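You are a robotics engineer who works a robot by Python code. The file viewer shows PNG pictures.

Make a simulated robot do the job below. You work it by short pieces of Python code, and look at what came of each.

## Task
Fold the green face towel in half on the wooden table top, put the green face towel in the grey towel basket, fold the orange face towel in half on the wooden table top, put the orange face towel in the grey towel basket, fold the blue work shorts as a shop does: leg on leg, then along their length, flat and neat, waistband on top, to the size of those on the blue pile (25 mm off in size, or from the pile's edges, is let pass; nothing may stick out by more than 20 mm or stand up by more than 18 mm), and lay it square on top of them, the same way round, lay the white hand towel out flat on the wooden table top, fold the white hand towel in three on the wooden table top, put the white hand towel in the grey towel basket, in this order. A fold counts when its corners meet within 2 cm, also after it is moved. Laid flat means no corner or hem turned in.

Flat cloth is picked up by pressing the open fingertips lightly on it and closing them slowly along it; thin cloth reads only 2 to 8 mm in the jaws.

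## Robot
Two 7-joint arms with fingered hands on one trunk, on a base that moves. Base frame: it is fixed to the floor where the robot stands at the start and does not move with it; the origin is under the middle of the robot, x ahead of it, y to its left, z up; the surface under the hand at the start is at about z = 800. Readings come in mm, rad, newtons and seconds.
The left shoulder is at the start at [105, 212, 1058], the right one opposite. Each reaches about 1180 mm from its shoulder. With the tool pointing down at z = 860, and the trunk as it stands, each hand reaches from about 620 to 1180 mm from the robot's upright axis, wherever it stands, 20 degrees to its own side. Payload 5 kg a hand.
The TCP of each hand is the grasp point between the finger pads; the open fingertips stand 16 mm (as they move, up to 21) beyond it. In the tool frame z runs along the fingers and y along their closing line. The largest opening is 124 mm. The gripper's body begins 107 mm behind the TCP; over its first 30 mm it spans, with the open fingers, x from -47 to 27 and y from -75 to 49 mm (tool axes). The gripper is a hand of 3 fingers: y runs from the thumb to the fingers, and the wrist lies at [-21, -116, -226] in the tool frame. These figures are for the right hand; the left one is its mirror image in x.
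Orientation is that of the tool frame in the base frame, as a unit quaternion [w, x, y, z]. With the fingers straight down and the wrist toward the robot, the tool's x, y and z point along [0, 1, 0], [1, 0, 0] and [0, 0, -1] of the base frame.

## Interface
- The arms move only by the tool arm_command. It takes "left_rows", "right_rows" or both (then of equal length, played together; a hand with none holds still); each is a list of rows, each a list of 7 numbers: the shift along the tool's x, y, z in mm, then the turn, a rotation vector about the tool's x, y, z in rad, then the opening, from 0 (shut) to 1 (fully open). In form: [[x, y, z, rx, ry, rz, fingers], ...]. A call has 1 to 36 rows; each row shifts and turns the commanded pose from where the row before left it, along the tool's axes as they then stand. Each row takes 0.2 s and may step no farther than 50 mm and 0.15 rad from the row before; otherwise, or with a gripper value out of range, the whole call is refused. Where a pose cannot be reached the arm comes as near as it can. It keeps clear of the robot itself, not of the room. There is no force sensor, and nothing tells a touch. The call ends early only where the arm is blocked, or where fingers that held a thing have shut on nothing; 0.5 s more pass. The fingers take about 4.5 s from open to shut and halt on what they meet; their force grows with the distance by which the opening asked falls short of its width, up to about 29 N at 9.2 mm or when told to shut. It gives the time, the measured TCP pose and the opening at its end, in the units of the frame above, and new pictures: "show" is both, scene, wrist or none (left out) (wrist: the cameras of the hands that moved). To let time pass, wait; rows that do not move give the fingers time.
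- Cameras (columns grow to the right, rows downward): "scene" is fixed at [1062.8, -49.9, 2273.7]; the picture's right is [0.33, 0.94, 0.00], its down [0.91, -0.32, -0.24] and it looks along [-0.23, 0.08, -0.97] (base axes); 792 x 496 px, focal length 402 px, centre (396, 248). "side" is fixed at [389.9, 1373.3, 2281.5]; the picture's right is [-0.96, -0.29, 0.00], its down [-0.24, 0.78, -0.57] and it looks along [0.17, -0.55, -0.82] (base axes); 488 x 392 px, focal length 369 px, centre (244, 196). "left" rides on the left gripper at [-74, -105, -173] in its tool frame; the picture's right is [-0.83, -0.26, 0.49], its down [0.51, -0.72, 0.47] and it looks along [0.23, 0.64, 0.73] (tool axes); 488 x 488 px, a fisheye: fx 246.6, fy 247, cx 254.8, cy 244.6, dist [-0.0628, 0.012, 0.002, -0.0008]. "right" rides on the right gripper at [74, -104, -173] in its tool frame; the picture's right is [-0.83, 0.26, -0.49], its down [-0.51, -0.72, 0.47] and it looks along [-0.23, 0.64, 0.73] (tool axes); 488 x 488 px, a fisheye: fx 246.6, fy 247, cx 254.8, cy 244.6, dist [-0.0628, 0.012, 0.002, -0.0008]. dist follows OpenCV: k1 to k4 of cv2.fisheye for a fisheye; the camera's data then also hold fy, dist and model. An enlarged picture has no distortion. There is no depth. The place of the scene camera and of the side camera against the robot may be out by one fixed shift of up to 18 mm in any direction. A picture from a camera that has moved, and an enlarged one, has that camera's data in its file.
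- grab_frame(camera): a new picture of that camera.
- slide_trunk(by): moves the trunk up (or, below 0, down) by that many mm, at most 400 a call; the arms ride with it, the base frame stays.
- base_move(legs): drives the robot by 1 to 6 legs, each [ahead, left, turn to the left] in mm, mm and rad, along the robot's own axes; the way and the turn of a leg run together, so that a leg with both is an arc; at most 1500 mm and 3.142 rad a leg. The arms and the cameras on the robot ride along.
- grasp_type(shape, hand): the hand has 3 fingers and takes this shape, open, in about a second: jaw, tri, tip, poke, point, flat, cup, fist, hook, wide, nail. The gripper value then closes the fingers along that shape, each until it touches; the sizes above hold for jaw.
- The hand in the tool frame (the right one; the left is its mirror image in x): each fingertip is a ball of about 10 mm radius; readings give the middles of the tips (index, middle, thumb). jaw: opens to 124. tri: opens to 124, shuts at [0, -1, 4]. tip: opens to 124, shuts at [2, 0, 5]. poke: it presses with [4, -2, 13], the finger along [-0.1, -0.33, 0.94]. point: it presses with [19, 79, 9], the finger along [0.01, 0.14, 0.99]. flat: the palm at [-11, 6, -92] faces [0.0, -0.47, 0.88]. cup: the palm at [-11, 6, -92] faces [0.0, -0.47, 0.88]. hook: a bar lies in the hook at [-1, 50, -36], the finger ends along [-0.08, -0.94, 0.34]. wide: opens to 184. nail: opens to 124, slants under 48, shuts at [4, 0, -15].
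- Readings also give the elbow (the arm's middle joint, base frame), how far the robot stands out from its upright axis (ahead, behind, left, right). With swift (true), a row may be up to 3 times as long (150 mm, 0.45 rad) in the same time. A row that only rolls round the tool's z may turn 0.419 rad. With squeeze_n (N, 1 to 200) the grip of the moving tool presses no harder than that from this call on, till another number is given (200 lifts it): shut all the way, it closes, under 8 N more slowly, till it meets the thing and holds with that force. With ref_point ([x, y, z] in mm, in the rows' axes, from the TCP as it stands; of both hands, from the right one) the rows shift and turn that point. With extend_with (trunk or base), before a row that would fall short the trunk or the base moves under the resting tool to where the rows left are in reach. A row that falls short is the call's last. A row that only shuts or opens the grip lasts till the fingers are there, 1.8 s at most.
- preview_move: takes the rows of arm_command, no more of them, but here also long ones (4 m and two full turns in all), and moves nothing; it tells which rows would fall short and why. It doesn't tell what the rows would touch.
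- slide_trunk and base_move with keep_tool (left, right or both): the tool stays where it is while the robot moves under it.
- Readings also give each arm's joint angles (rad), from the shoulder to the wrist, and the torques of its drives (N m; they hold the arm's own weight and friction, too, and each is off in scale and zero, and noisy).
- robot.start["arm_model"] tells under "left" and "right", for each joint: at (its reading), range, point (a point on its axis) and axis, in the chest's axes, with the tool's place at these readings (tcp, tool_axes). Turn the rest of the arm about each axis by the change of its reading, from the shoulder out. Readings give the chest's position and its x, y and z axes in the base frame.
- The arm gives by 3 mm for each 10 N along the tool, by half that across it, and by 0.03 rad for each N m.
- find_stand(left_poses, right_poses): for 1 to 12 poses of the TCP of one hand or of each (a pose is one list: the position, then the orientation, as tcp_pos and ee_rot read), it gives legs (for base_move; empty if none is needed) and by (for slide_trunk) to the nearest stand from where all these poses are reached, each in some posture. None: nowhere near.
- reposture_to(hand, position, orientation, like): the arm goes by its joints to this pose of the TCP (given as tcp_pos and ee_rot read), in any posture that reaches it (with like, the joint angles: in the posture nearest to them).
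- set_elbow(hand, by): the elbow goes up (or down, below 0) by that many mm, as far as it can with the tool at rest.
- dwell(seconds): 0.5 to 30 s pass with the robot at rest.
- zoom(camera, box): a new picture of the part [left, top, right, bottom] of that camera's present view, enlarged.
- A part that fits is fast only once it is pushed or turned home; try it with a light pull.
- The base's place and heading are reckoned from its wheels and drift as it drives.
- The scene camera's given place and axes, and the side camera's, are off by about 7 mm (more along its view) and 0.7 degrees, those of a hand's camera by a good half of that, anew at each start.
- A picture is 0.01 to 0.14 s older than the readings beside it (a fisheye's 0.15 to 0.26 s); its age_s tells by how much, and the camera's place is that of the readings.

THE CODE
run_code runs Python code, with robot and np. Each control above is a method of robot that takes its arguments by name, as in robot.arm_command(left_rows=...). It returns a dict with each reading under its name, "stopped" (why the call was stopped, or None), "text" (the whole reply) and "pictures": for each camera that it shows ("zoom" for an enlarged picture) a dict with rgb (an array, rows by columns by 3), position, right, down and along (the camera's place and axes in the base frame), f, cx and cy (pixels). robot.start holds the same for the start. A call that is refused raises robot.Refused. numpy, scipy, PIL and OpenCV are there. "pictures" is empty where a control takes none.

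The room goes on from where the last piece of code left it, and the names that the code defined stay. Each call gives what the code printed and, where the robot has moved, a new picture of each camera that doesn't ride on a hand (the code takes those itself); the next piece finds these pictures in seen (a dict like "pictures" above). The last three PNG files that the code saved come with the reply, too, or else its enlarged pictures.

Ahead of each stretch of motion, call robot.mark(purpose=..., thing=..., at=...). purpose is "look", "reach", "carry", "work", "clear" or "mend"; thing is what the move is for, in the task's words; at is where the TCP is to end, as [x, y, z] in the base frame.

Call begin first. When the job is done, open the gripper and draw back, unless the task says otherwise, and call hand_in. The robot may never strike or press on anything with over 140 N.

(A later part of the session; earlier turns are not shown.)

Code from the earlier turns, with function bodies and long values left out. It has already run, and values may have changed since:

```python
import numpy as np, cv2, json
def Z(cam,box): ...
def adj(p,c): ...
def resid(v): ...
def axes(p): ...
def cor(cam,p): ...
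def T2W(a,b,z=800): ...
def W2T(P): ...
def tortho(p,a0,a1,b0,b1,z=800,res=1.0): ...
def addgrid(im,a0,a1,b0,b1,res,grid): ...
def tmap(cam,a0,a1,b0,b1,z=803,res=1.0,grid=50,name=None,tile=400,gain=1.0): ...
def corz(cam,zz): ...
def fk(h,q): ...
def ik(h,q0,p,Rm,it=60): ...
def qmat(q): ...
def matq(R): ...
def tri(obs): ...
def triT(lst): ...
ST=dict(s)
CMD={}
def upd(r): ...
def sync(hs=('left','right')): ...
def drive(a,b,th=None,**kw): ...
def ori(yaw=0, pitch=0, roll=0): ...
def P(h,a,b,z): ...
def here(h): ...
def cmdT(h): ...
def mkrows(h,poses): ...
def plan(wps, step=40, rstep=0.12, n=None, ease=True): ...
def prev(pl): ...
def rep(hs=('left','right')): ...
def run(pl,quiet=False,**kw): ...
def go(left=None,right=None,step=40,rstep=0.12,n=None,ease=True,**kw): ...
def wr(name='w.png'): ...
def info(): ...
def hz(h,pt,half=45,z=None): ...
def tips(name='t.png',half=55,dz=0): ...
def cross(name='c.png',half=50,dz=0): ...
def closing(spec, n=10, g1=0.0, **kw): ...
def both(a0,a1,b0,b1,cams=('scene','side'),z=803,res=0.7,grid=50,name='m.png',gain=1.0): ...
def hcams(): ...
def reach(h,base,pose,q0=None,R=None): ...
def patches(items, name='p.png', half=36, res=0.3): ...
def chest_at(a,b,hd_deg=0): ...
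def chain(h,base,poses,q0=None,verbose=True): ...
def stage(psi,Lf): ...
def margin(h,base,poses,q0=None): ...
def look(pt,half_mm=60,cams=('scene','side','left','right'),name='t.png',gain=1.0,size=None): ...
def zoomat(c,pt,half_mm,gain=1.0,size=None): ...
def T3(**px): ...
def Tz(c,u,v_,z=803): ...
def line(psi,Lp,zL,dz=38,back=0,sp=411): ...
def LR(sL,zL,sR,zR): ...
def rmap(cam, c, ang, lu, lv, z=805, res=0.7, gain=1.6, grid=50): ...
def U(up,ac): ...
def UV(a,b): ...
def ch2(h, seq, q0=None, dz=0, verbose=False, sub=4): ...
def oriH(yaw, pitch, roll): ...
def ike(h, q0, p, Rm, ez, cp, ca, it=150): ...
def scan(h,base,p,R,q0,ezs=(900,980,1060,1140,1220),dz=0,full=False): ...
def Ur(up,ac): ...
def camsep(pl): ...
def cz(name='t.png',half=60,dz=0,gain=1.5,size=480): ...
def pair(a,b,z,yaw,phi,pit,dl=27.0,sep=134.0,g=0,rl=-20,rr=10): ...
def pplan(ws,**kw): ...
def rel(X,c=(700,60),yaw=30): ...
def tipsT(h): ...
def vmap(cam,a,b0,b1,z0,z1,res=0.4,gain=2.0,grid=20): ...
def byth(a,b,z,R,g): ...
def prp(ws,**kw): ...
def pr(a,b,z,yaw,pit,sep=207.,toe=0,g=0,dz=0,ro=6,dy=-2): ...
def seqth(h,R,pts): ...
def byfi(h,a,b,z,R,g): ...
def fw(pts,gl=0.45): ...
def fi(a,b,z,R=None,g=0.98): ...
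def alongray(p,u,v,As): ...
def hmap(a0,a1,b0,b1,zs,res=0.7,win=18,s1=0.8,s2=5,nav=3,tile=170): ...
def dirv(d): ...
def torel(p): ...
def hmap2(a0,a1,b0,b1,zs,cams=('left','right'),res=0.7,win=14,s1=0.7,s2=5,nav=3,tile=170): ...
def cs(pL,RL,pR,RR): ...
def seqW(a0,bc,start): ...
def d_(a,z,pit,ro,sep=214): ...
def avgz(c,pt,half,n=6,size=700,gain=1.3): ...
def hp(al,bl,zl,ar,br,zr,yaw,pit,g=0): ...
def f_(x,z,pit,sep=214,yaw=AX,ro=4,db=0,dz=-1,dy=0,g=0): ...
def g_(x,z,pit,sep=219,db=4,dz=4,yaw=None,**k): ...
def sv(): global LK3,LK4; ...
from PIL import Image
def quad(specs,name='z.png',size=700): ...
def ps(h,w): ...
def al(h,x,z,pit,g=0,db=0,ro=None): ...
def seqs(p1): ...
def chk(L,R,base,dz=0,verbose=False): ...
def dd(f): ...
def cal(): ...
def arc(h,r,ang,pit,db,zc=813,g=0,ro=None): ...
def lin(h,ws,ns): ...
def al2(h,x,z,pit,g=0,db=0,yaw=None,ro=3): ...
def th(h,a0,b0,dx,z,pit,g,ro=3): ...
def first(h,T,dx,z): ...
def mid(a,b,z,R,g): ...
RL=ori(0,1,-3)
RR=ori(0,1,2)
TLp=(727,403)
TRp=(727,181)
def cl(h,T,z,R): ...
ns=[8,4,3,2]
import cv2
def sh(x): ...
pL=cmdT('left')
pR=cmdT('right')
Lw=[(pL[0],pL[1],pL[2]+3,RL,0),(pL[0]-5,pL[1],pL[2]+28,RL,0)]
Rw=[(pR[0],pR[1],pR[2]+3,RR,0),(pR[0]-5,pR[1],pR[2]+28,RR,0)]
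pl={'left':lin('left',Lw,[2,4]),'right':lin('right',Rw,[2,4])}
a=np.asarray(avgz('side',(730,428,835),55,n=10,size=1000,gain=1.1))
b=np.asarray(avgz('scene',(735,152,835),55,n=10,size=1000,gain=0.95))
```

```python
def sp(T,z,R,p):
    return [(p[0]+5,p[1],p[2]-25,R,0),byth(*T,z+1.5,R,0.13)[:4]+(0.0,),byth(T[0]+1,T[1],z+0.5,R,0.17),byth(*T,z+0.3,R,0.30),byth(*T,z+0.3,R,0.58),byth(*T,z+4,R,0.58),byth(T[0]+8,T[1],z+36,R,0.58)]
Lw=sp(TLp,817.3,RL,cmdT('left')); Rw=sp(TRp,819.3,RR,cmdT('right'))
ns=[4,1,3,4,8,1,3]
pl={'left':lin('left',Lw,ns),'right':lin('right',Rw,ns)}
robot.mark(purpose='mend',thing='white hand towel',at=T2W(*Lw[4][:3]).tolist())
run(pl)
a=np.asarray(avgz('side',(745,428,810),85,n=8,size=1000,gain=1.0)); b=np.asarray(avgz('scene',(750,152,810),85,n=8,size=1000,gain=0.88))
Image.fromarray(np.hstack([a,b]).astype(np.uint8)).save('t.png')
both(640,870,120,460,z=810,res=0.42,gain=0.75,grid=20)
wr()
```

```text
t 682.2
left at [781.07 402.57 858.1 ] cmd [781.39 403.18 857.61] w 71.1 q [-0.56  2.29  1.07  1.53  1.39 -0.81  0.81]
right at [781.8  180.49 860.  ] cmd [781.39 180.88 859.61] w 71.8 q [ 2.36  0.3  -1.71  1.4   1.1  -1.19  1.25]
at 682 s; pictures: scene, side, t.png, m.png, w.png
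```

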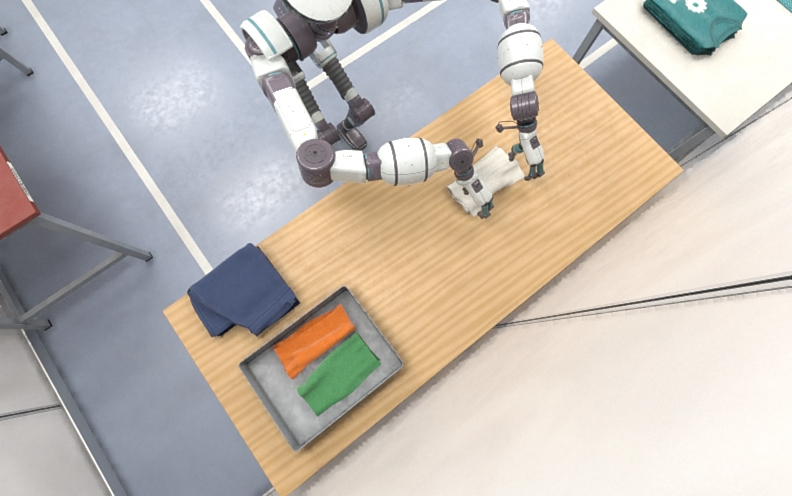

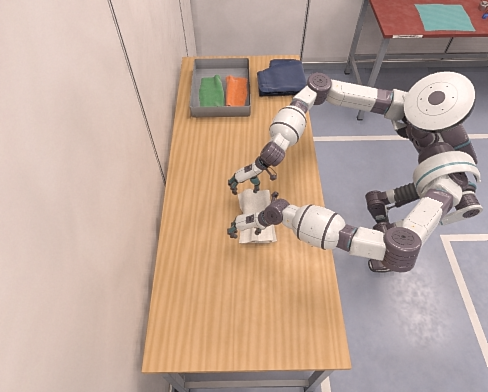

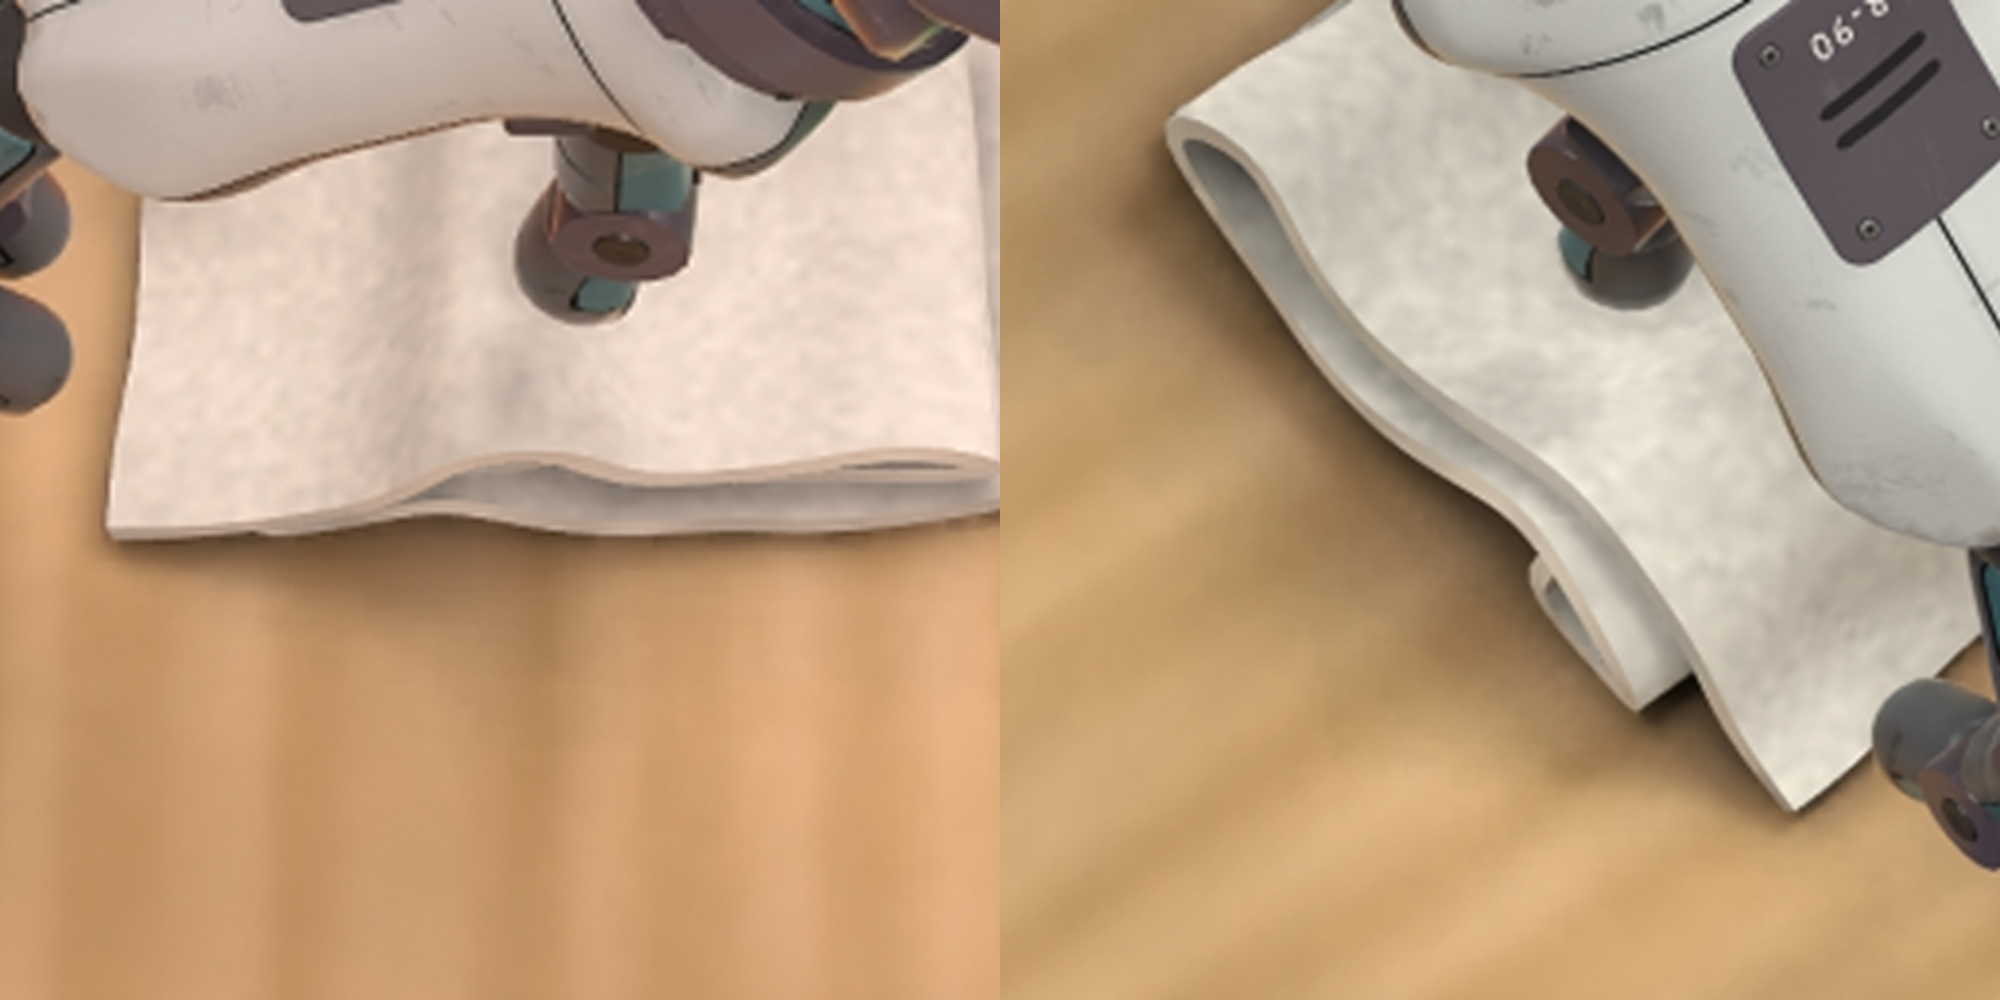

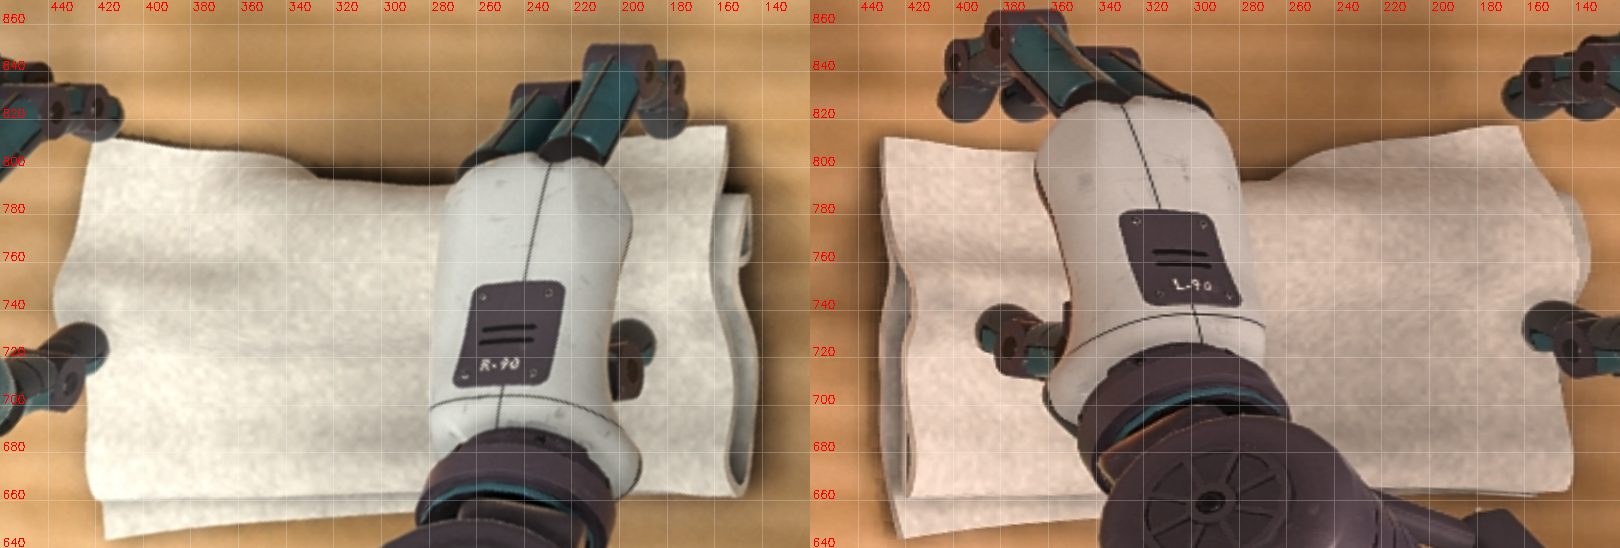

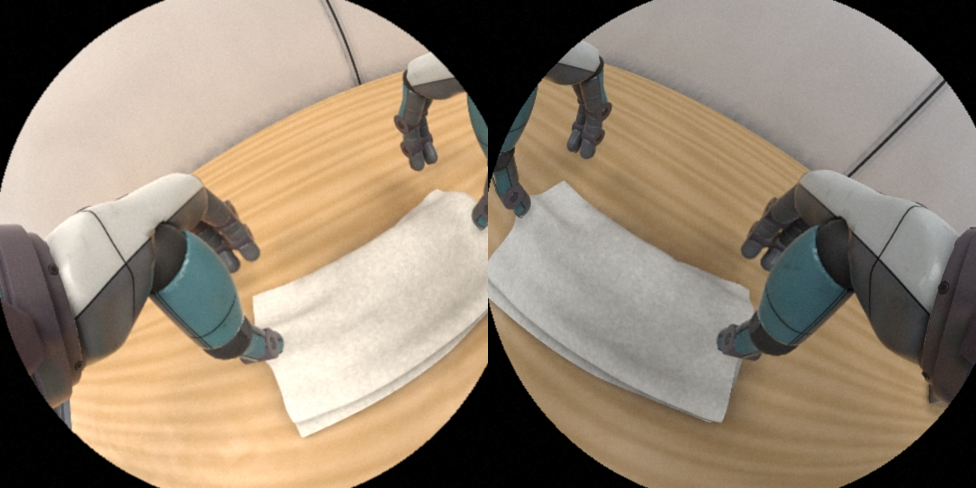

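```python
quad([('side',(430,930,760),120,1.1),('scene',(410,300,800),200,0.9)])
def edge_seq(h,bc,pit):
    s=1 if h=='left' else -1
    b=bc+s*112; ro=-4*s
    return [(520,b,900,ori(0,5,ro)),(440,b,840,ori(0,10,ro)),(380,b,850,ori(0,pit*0.5,ro)),(345,b,800,ori(0,pit,ro)),(390,b,800,ori(0,pit,ro)),(420,b,900,ori(0,pit*0.75,ro)),(480,b,1040,ori(0,35,ro))]
for ba in (-280,-340,-400):
  for bb in (70,190):
    for dz in (0,-120):
        print(ba,bb,dz,[chk(edge_seq('left',292,p),edge_seq('right',292,p),(ba,bb,0),dz) for p in (60,75,88)])
```

```text
-280 70 0 [[np.float64(0.04), np.float64(-0.07)], [np.float64(0.05), np.float64(-0.23)], [np.float64(0.05), np.float64(-0.39)]]
-280 70 -120 [[np.float64(-0.11), np.float64(0.03)], [np.float64(-0.09), np.float64(-0.12)], [np.float64(-0.07), np.float64(-0.25)]]
-280 190 0 [[np.float64(-0.08), np.float64(0.05)], [np.float64(-0.07), np.float64(0.05)], [np.float64(-0.07), np.float64(0.06)]]
-280 190 -120 [[np.float64(-0.22), np.float64(-0.08)], [np.float64(-0.19), np.float64(-0.07)], [np.float64(-0.18), np.float64(-0.06)]]
-340 70 0 [[np.float64(0.16), np.float64(0.03)], [np.float64(0.17), np.float64(0.05)], [np.float64(0.09), np.float64(0.06)]]
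-340 70 -120 [[np.float64(0.07), np.float64(0.04)], [np.float64(0.09), np.float64(-0.1)], [np.float64(0.1), np.float64(-0.25)]]
-340 190 0 [[np.float64(0.09), np.float64(0.17)], [np.float64(0.1), np.float64(0.17)], [np.float64(0.11), np.float64(0.18)]]
-340 190 -120 [[np.float64(-0.04), np.float64(0.08)], [np.float64(-0.02), np.float64(0.09)], [np.float64(-0.01), np.float64(0.1)]]
-400 70 0 [[np.float64(0.29), np.float64(0.23)], [np.float64(0.3), np.float64(0.22)], [np.float64(0.08), np.float64(0.22)]]
-400 70 -120 [[np.float64(0.2), np.float64(0.18)], [np.float64(0.22), np.float64(0.11)], [np.float64(0.23), np.float64(0.12)]]
-400 190 0 [[np.float64(0.23), np.float64(0.29)], [np.float64(0.22), np.float64(0.3)], [np.float64(0.16), np.float64(0.31)]]
-400 190 -120 [[np.float64(0.13), np.float64(0.21)], [np.float64(0.15), np.float64(0.22)], [np.float64(0.17), np.float64(0.24)]]
at 682 s; pictures: z.png
```

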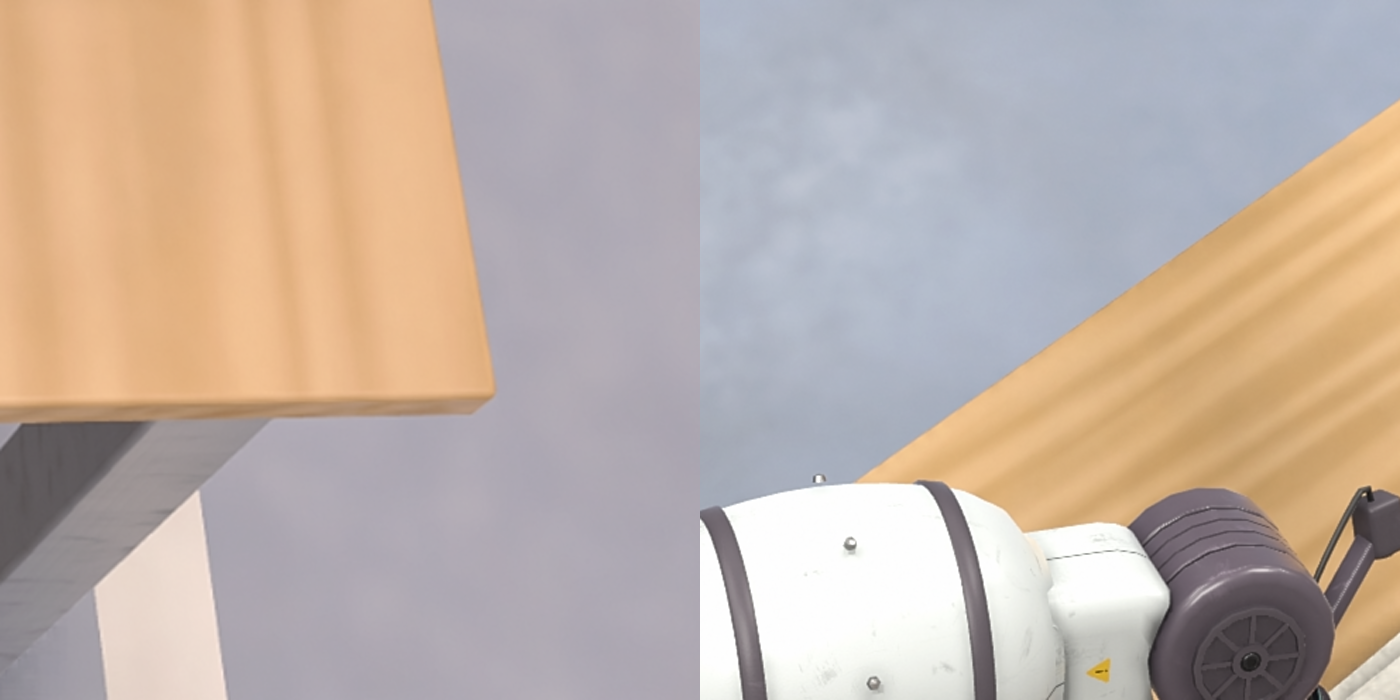

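```python
both(-1300,500,-900,1100,z=0,res=3.0,gain=1.0,grid=200)
print(ST['stands out'])
r=robot.grab_frame(camera='left'); r2=robot.grab_frame(camera='right')
for bb in (200,240):
    print(bb,[chk(edge_seq('left',292,p),edge_seq('right',292,p),(-360,bb,0),0) for p in (65,80)])
    print('  far', chk([(600,404,1000,ori(0,0,-4)),(600,404,1260,ori(0,20,-4)),(640,404,1270,ori(0,20,-4))],[(600,180,1000,ori(0,0,4)),(600,180,1260,ori(0,20,4)),(640,180,1270,ori(0,20,4))],(-360,bb,0)))
```

```text
[1010.0, 300.0, 640.0, 400.0]
200 [[np.float64(0.14), np.float64(0.2)], [np.float64(0.15), np.float64(0.21)]]
  far [np.float64(-0.01), np.float64(0.41)]
240 [[np.float64(0.14), np.float64(0.17)], [np.float64(0.15), np.float64(0.18)]]
  far [np.float64(-0.11), np.float64(0.42)]
at 682 s; pictures: m.png
```

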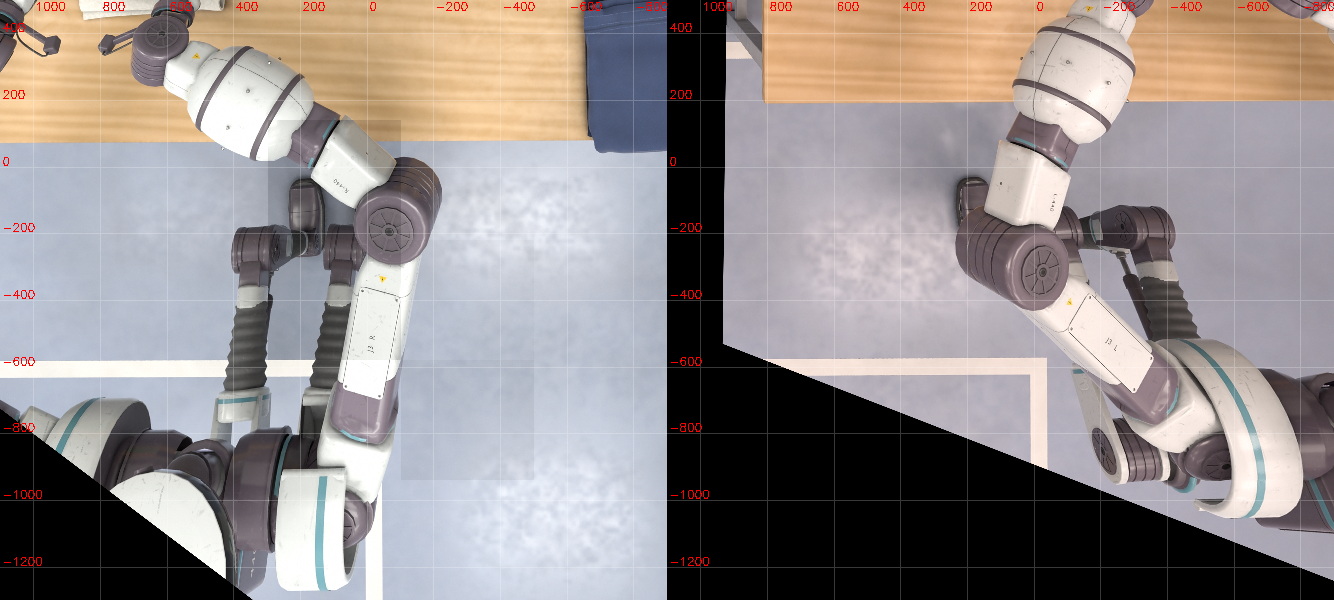

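```python
def tf(h,ta,tb,tz,fa,fz,yaw=0,ro=None,g=None):
    # pose from thumb-tip (ta,tb,tz) and finger-tip (fa,fz) positions along the yaw axis
    ro=(-3 if h=='left' else 2) if ro is None else ro
    sep=np.hypot(fa-ta,fz-tz); gg=(sep-20.5)/124
    pit=np.degrees(np.arctan2(fz-tz,fa-ta))+np.degrees(1.3/sep)
    w=byth(ta,tb,tz,ori(yaw,pit,ro),max(gg,0))
    return w[:4]+((gg if g is None else g),)
TLq=(746,402); TRq=(751,183)
Lw=[tf('left',*TLq,838,828,834),tf('left',*TLq,818.5,828,811)]
Rw=[tf('right',*TRq,841,834,837),tf('right',*TRq,820.5,834,813)]
pl={'left':lin('left',Lw,[3,4]),'right':lin('right',Rw,[3,4])}
print(min(camsep(pl)),Lw[-1][4])
robot.mark(purpose='mend',thing='white hand towel',at=T2W(*Lw[-1][:3]).tolist())
run(pl)
print(tipsT('left'),tipsT('right'))
quad([('side',(785,420,812),55,1.0),('scene',(790,400,812),55,0.85),('scene',(790,165,812),55,0.85),('side',(795,180,812),55,1.0)])
```

```text
90 0.4987280118446401
t 684.1
left at [787.84 402.45 820.8 ] cmd [787.57 402.18 818.86] w 62.0 q [-0.62  2.33  1.08  1.44  1.48 -0.83  0.72]
right at [792.81 181.87 822.5 ] cmd [793.06 182.88 820.87] w 62.2 q [ 2.3   0.26 -1.7   1.27  1.17 -1.19  1.15]
[[827.3 393.4 813.4]
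 [827.7 417.7 812.5]
 [745.3 402.9 819. ]] [[831.8 191.  814.6]
 [833.1 165.9 813.8]
 [750.5 181.8 821.5]]
at 684 s; pictures: scene, side, z.png
```

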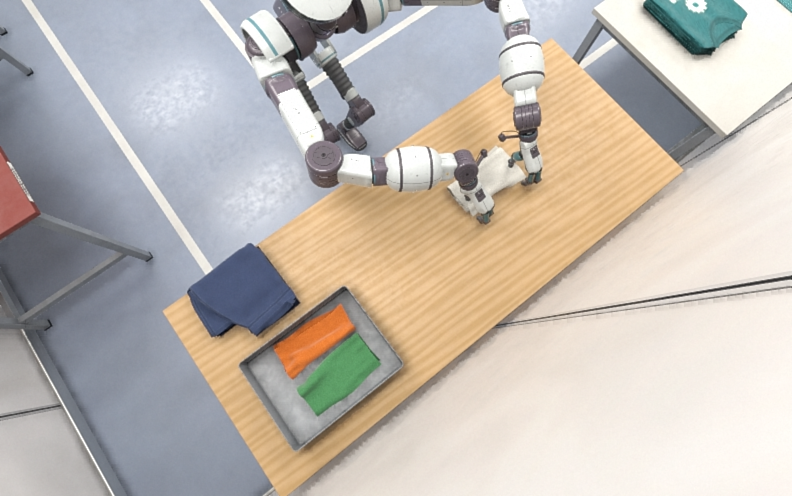

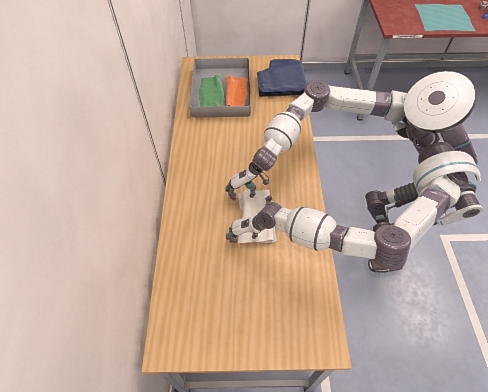

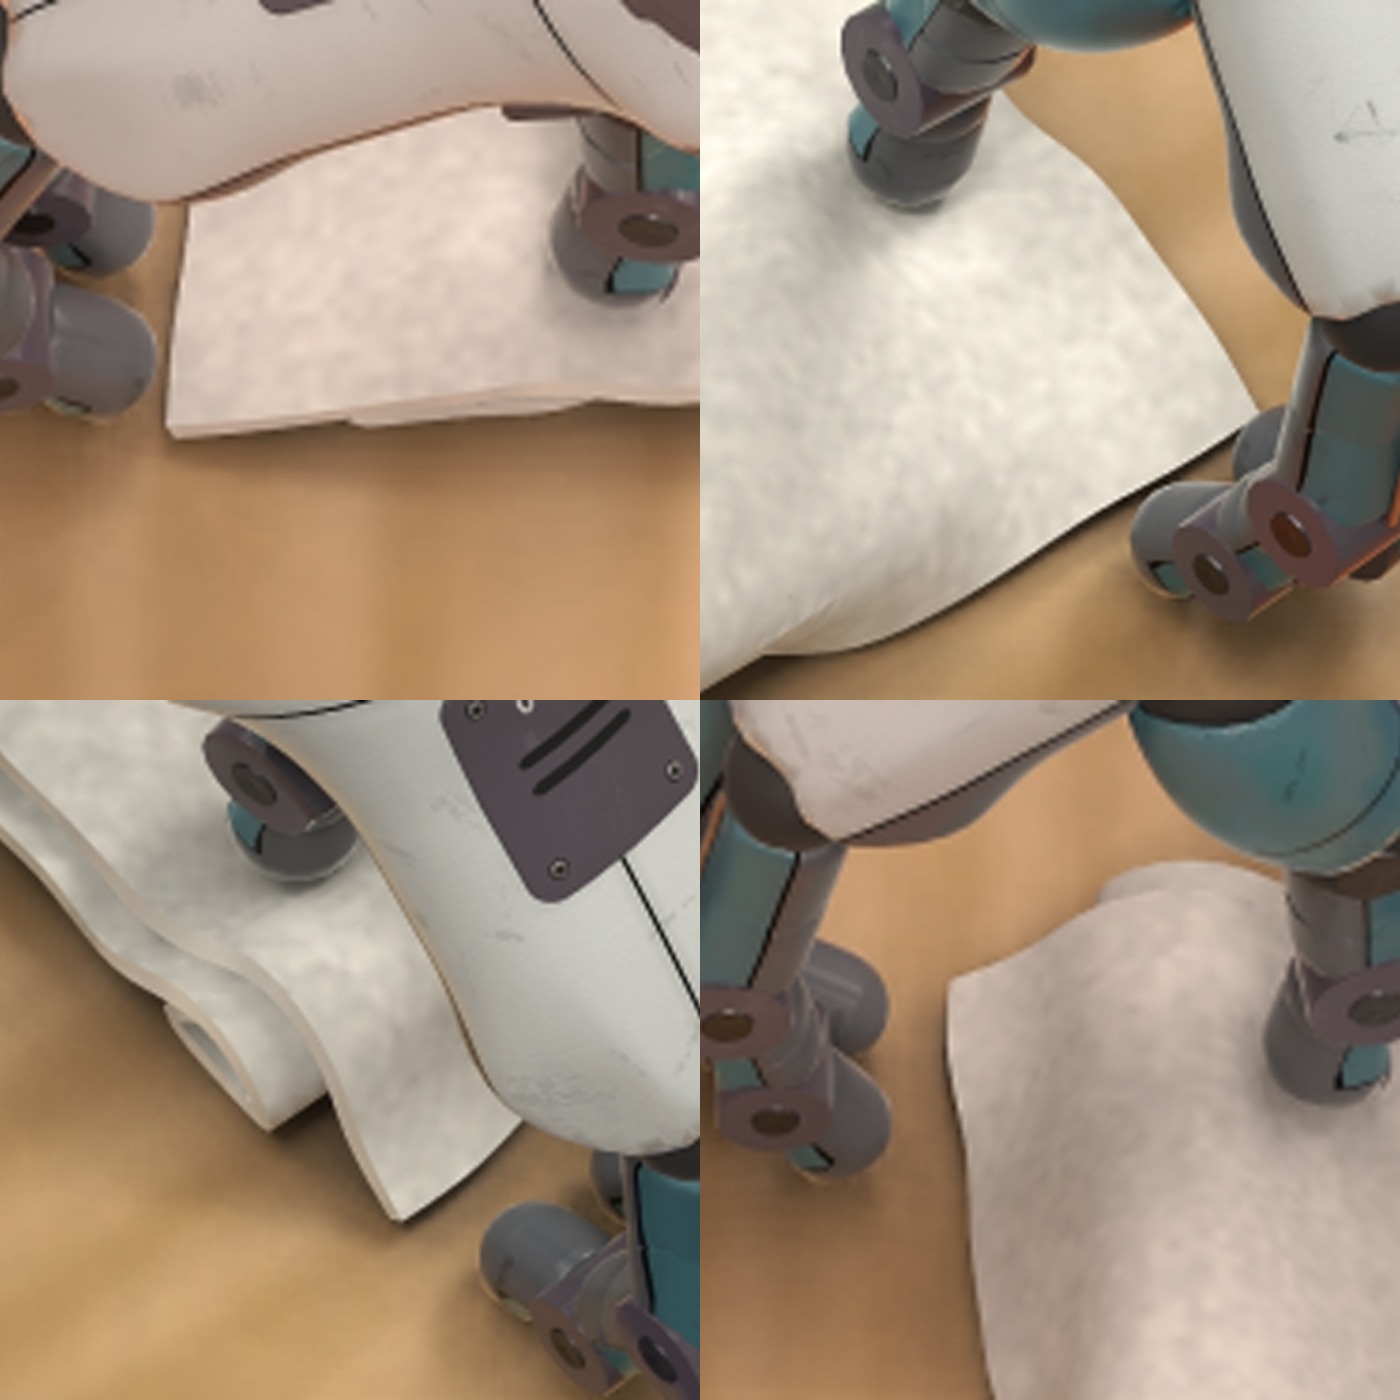

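```python
Lw=[tf('left',*TLq,819.2,822,809.8),tf('left',*TLq,819.2,800,809.8),tf('left',*TLq,819.5,795,816),tf('left',*TLq,820,791,822)]
Rw=[tf('right',*TRq,821.2,828,812),tf('right',*TRq,821.2,802,812),tf('right',*TRq,821.5,798,819),tf('right',*TRq,822,794,826)]
ns=[2,5,2,2]
pl={'left':lin('left',Lw,ns),'right':lin('right',Rw,ns)}
print(min(camsep(pl)),[round(w[4],2) for w in Lw])
run(pl,squeeze_n=14)
print(tipsT('left'),tipsT('right'))
quad([('side',(775,420,815),45,1.0),('scene',(775,400,815),45,0.85),('scene',(778,165,815),45,0.85),('side',(778,180,815),45,1.0)])
```

```text
89 [np.float64(0.45), np.float64(0.28), np.float64(0.23), np.float64(0.2)]
t 686.8
left at [768.96 402.38 825.1 ] cmd [768.46 402.18 825.15] w 20.3 q [-0.58  2.25  1.04  1.61  1.22 -0.75  0.95]
right at [772.65 182.72 828.3 ] cmd [772.25 182.88 828.15] w 23.1 q [ 2.34  0.33 -1.76  1.5   0.93 -1.16  1.4 ]
[[785.5 393.4 823.4]
 [786.  418.2 822. ]
 [754.1 401.7 822.9]] [[791.2 191.  826.4]
 [793.2 166.7 826.4]
 [755.3 183.8 823.9]]
at 687 s; pictures: scene, side, z.png
```

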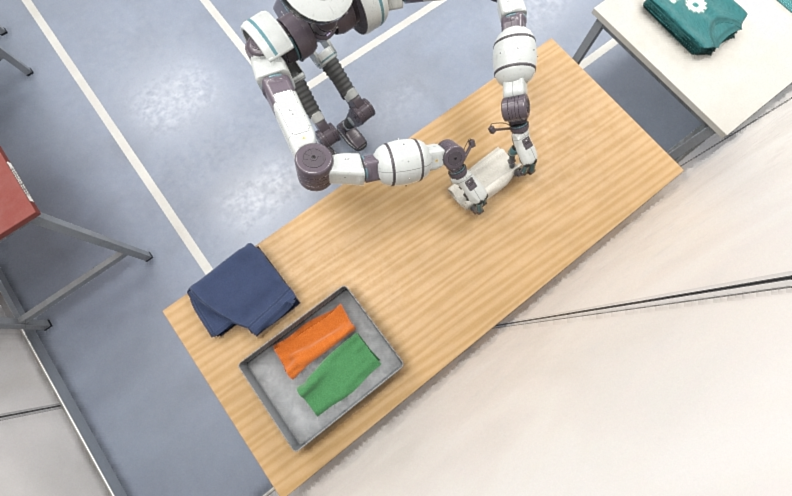

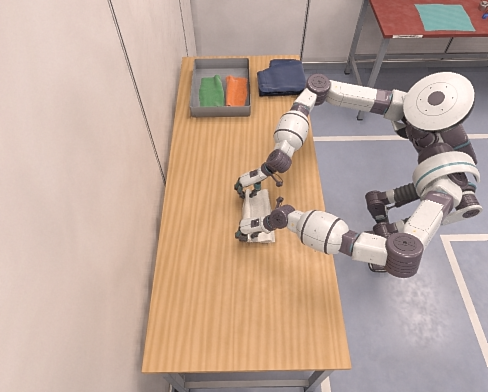

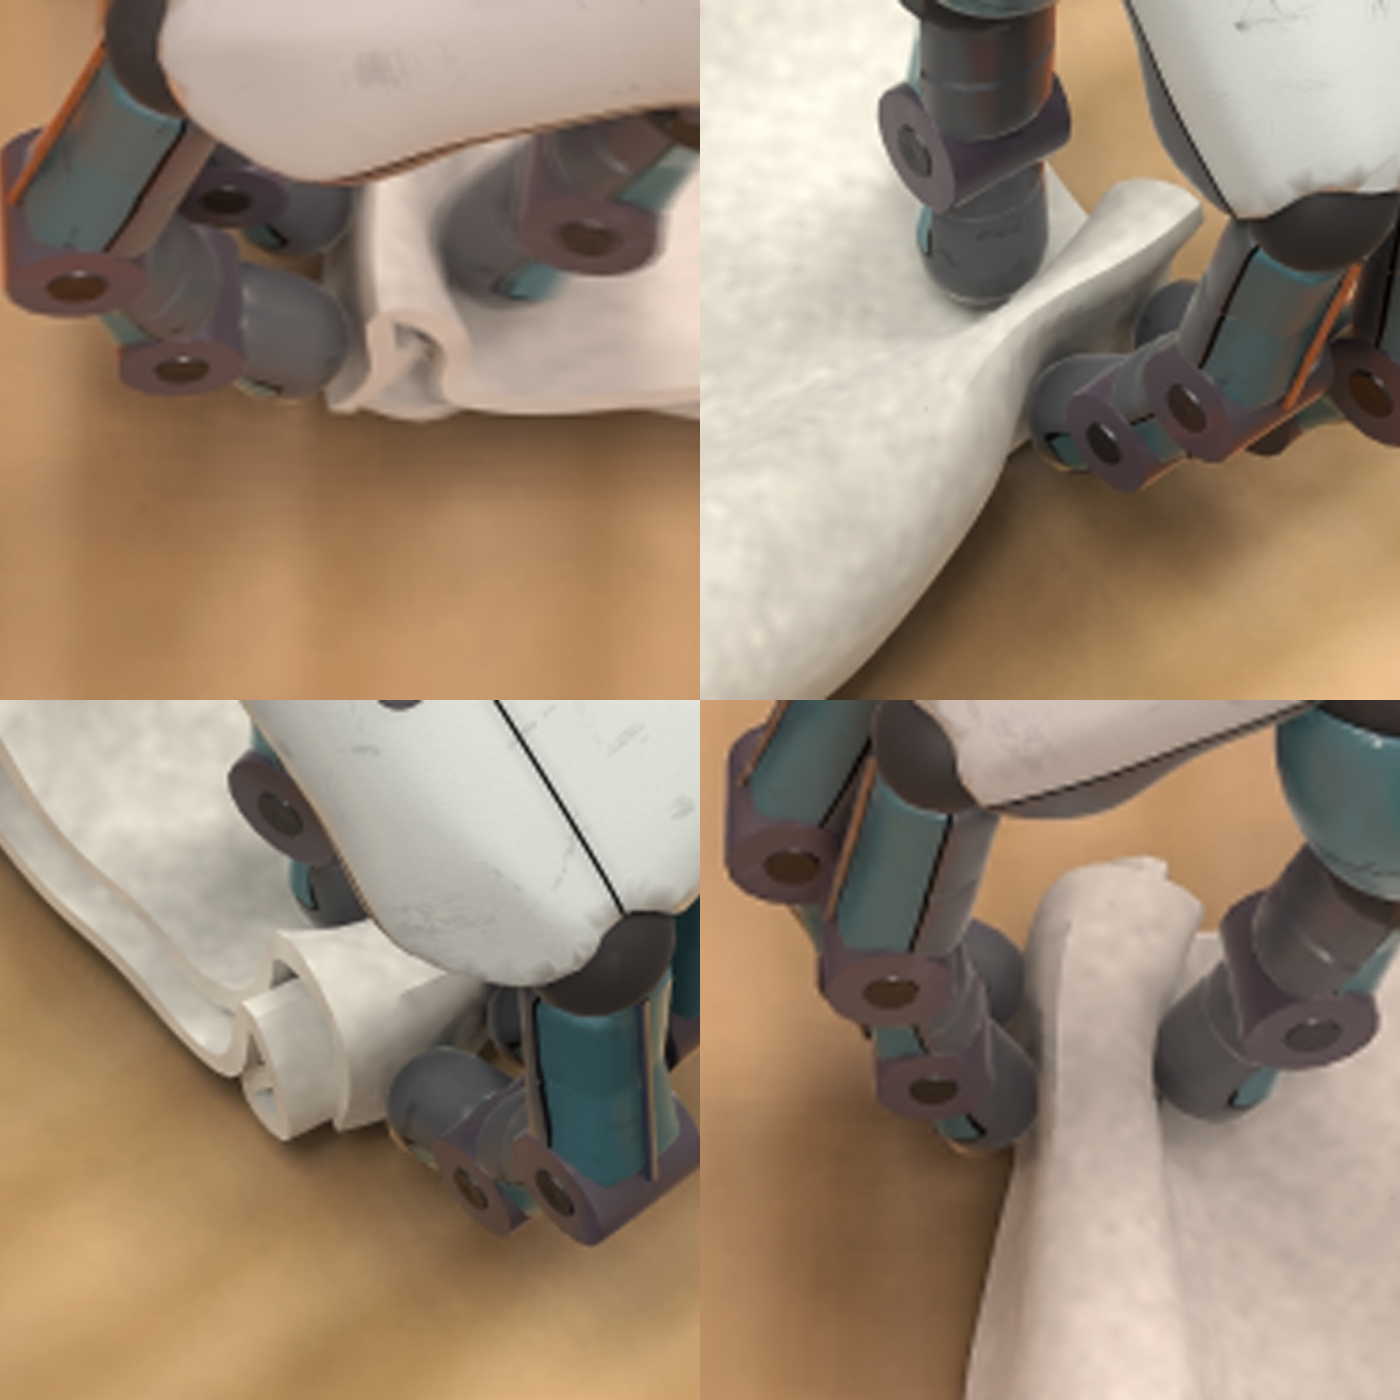

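```python
patches([(c,*p) for p in [(772,158,835),(772,158,820),(770,428,835),(770,428,820)] for c in ('scene','side')],half=36,res=0.2)
cz(half=50,size=600)
```

```text
at 687 s; pictures: p.png, t.png
```

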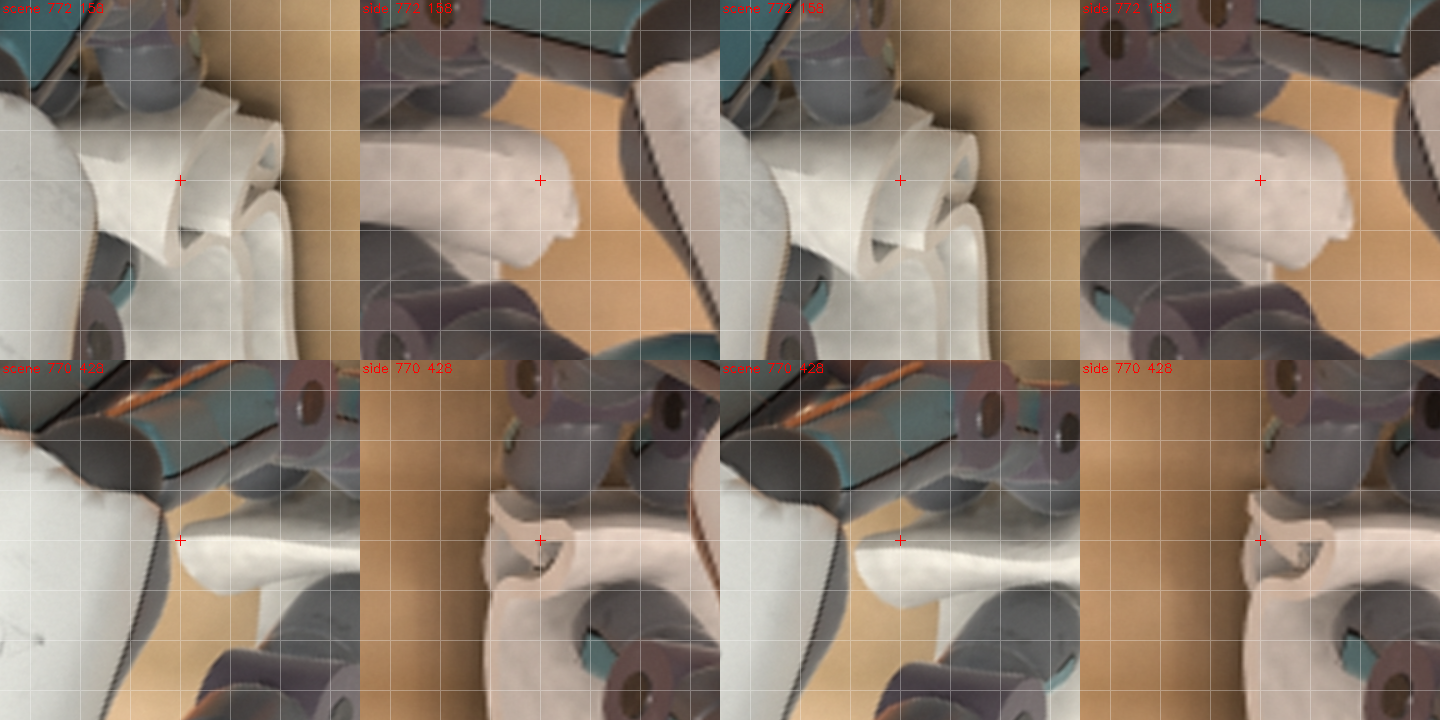

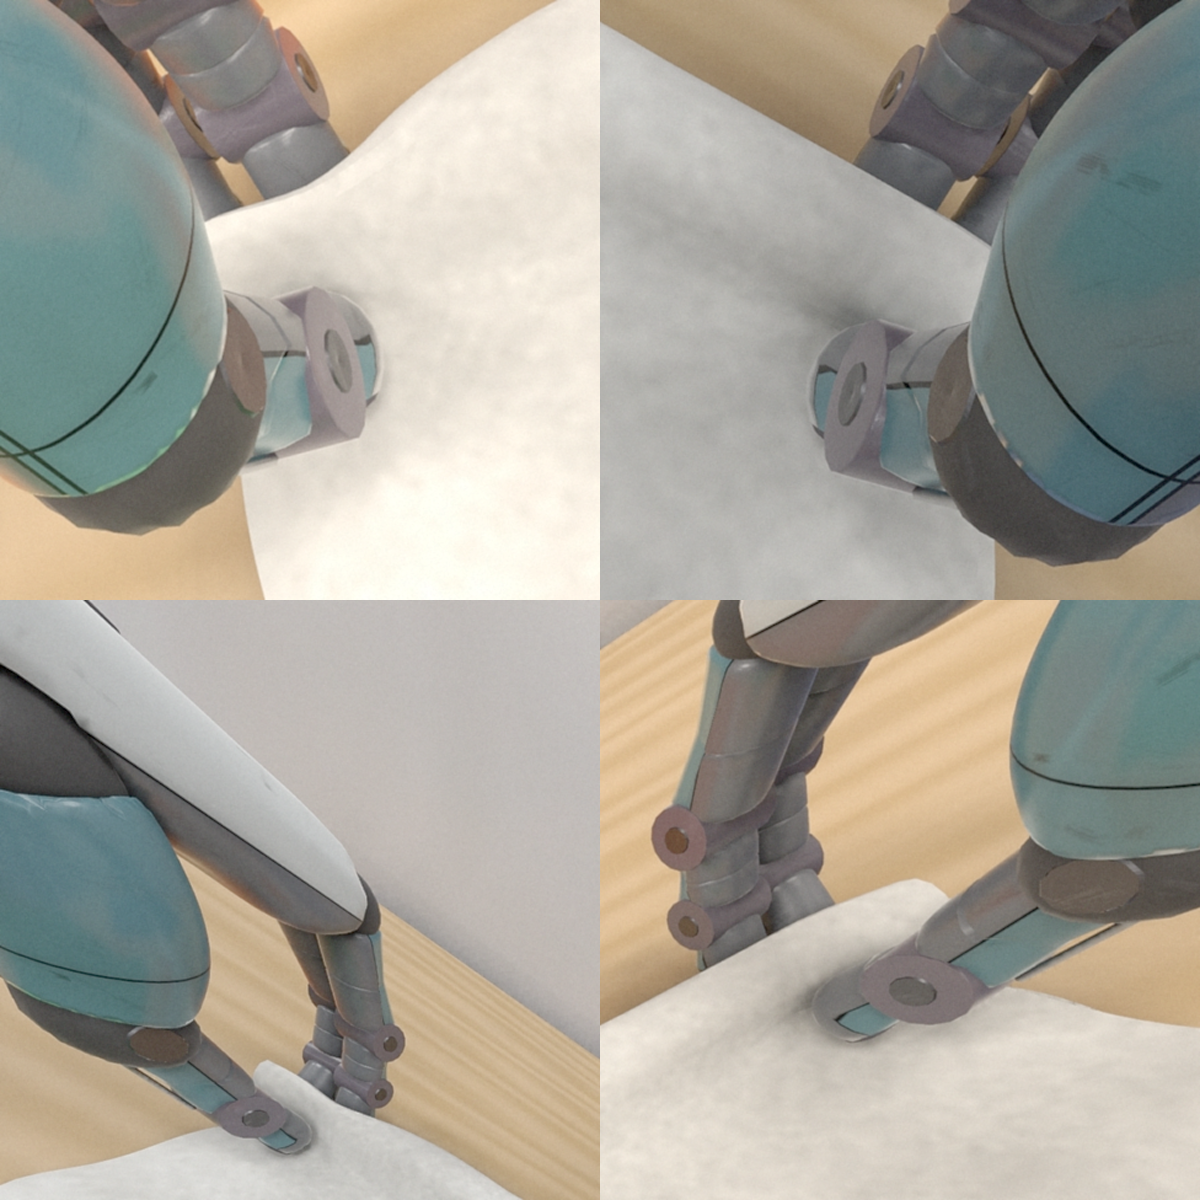

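```python
pL=cmdT('left'); RLc=CMD['left'][1]
Lw=[(pL[0]-2,pL[1],pL[2]+0.5,RLc,0.0),(pL[0]-2,pL[1],pL[2]+3,RLc,0.0),(pL[0]-2,pL[1],pL[2]+3,RLc,0.0)]
Rw=[tf('right',*TRq,822,812,824),tf('right',*TRq,822,832,822),tf('right',TRq[0],TRq[1],830,832,828)]
ns=[5,4,2]
pl={'left':lin('left',Lw,ns),'right':lin('right',Rw,ns)}
run(pl,squeeze_n=14)
print(tipsT('left'),tipsT('right'))
quad([('side',(775,420,815),45,1.0),('scene',(775,400,815),45,0.85),('scene',(778,165,815),45,0.85),('side',(778,180,815),45,1.0)])
patches([(c,*p) for p in [(780,158,825),(780,158,805)] for c in ('scene','side')],half=40,res=0.2)
```

```text
t 690.0
left at [766.78 402.11 828.7 ] cmd [766.46 402.18 828.15] w 12.7 q [-0.57  2.24  1.04  1.62  1.23 -0.75  0.94]
right at [791.88 182.58 833.4 ] cmd [791.79 182.88 833.15] w 61.7 q [ 2.33  0.28 -1.71  1.34  1.11 -1.17  1.22]
[[779.6 394.3 825.9]
 [779.8 418.  824.4]
 [753.6 399.8 825.4]] [[832.1 191.2 828.5]
 [831.3 167.2 828.5]
 [748.3 182.7 830.8]]
at 690 s; pictures: scene, side, z.png, p.png
```

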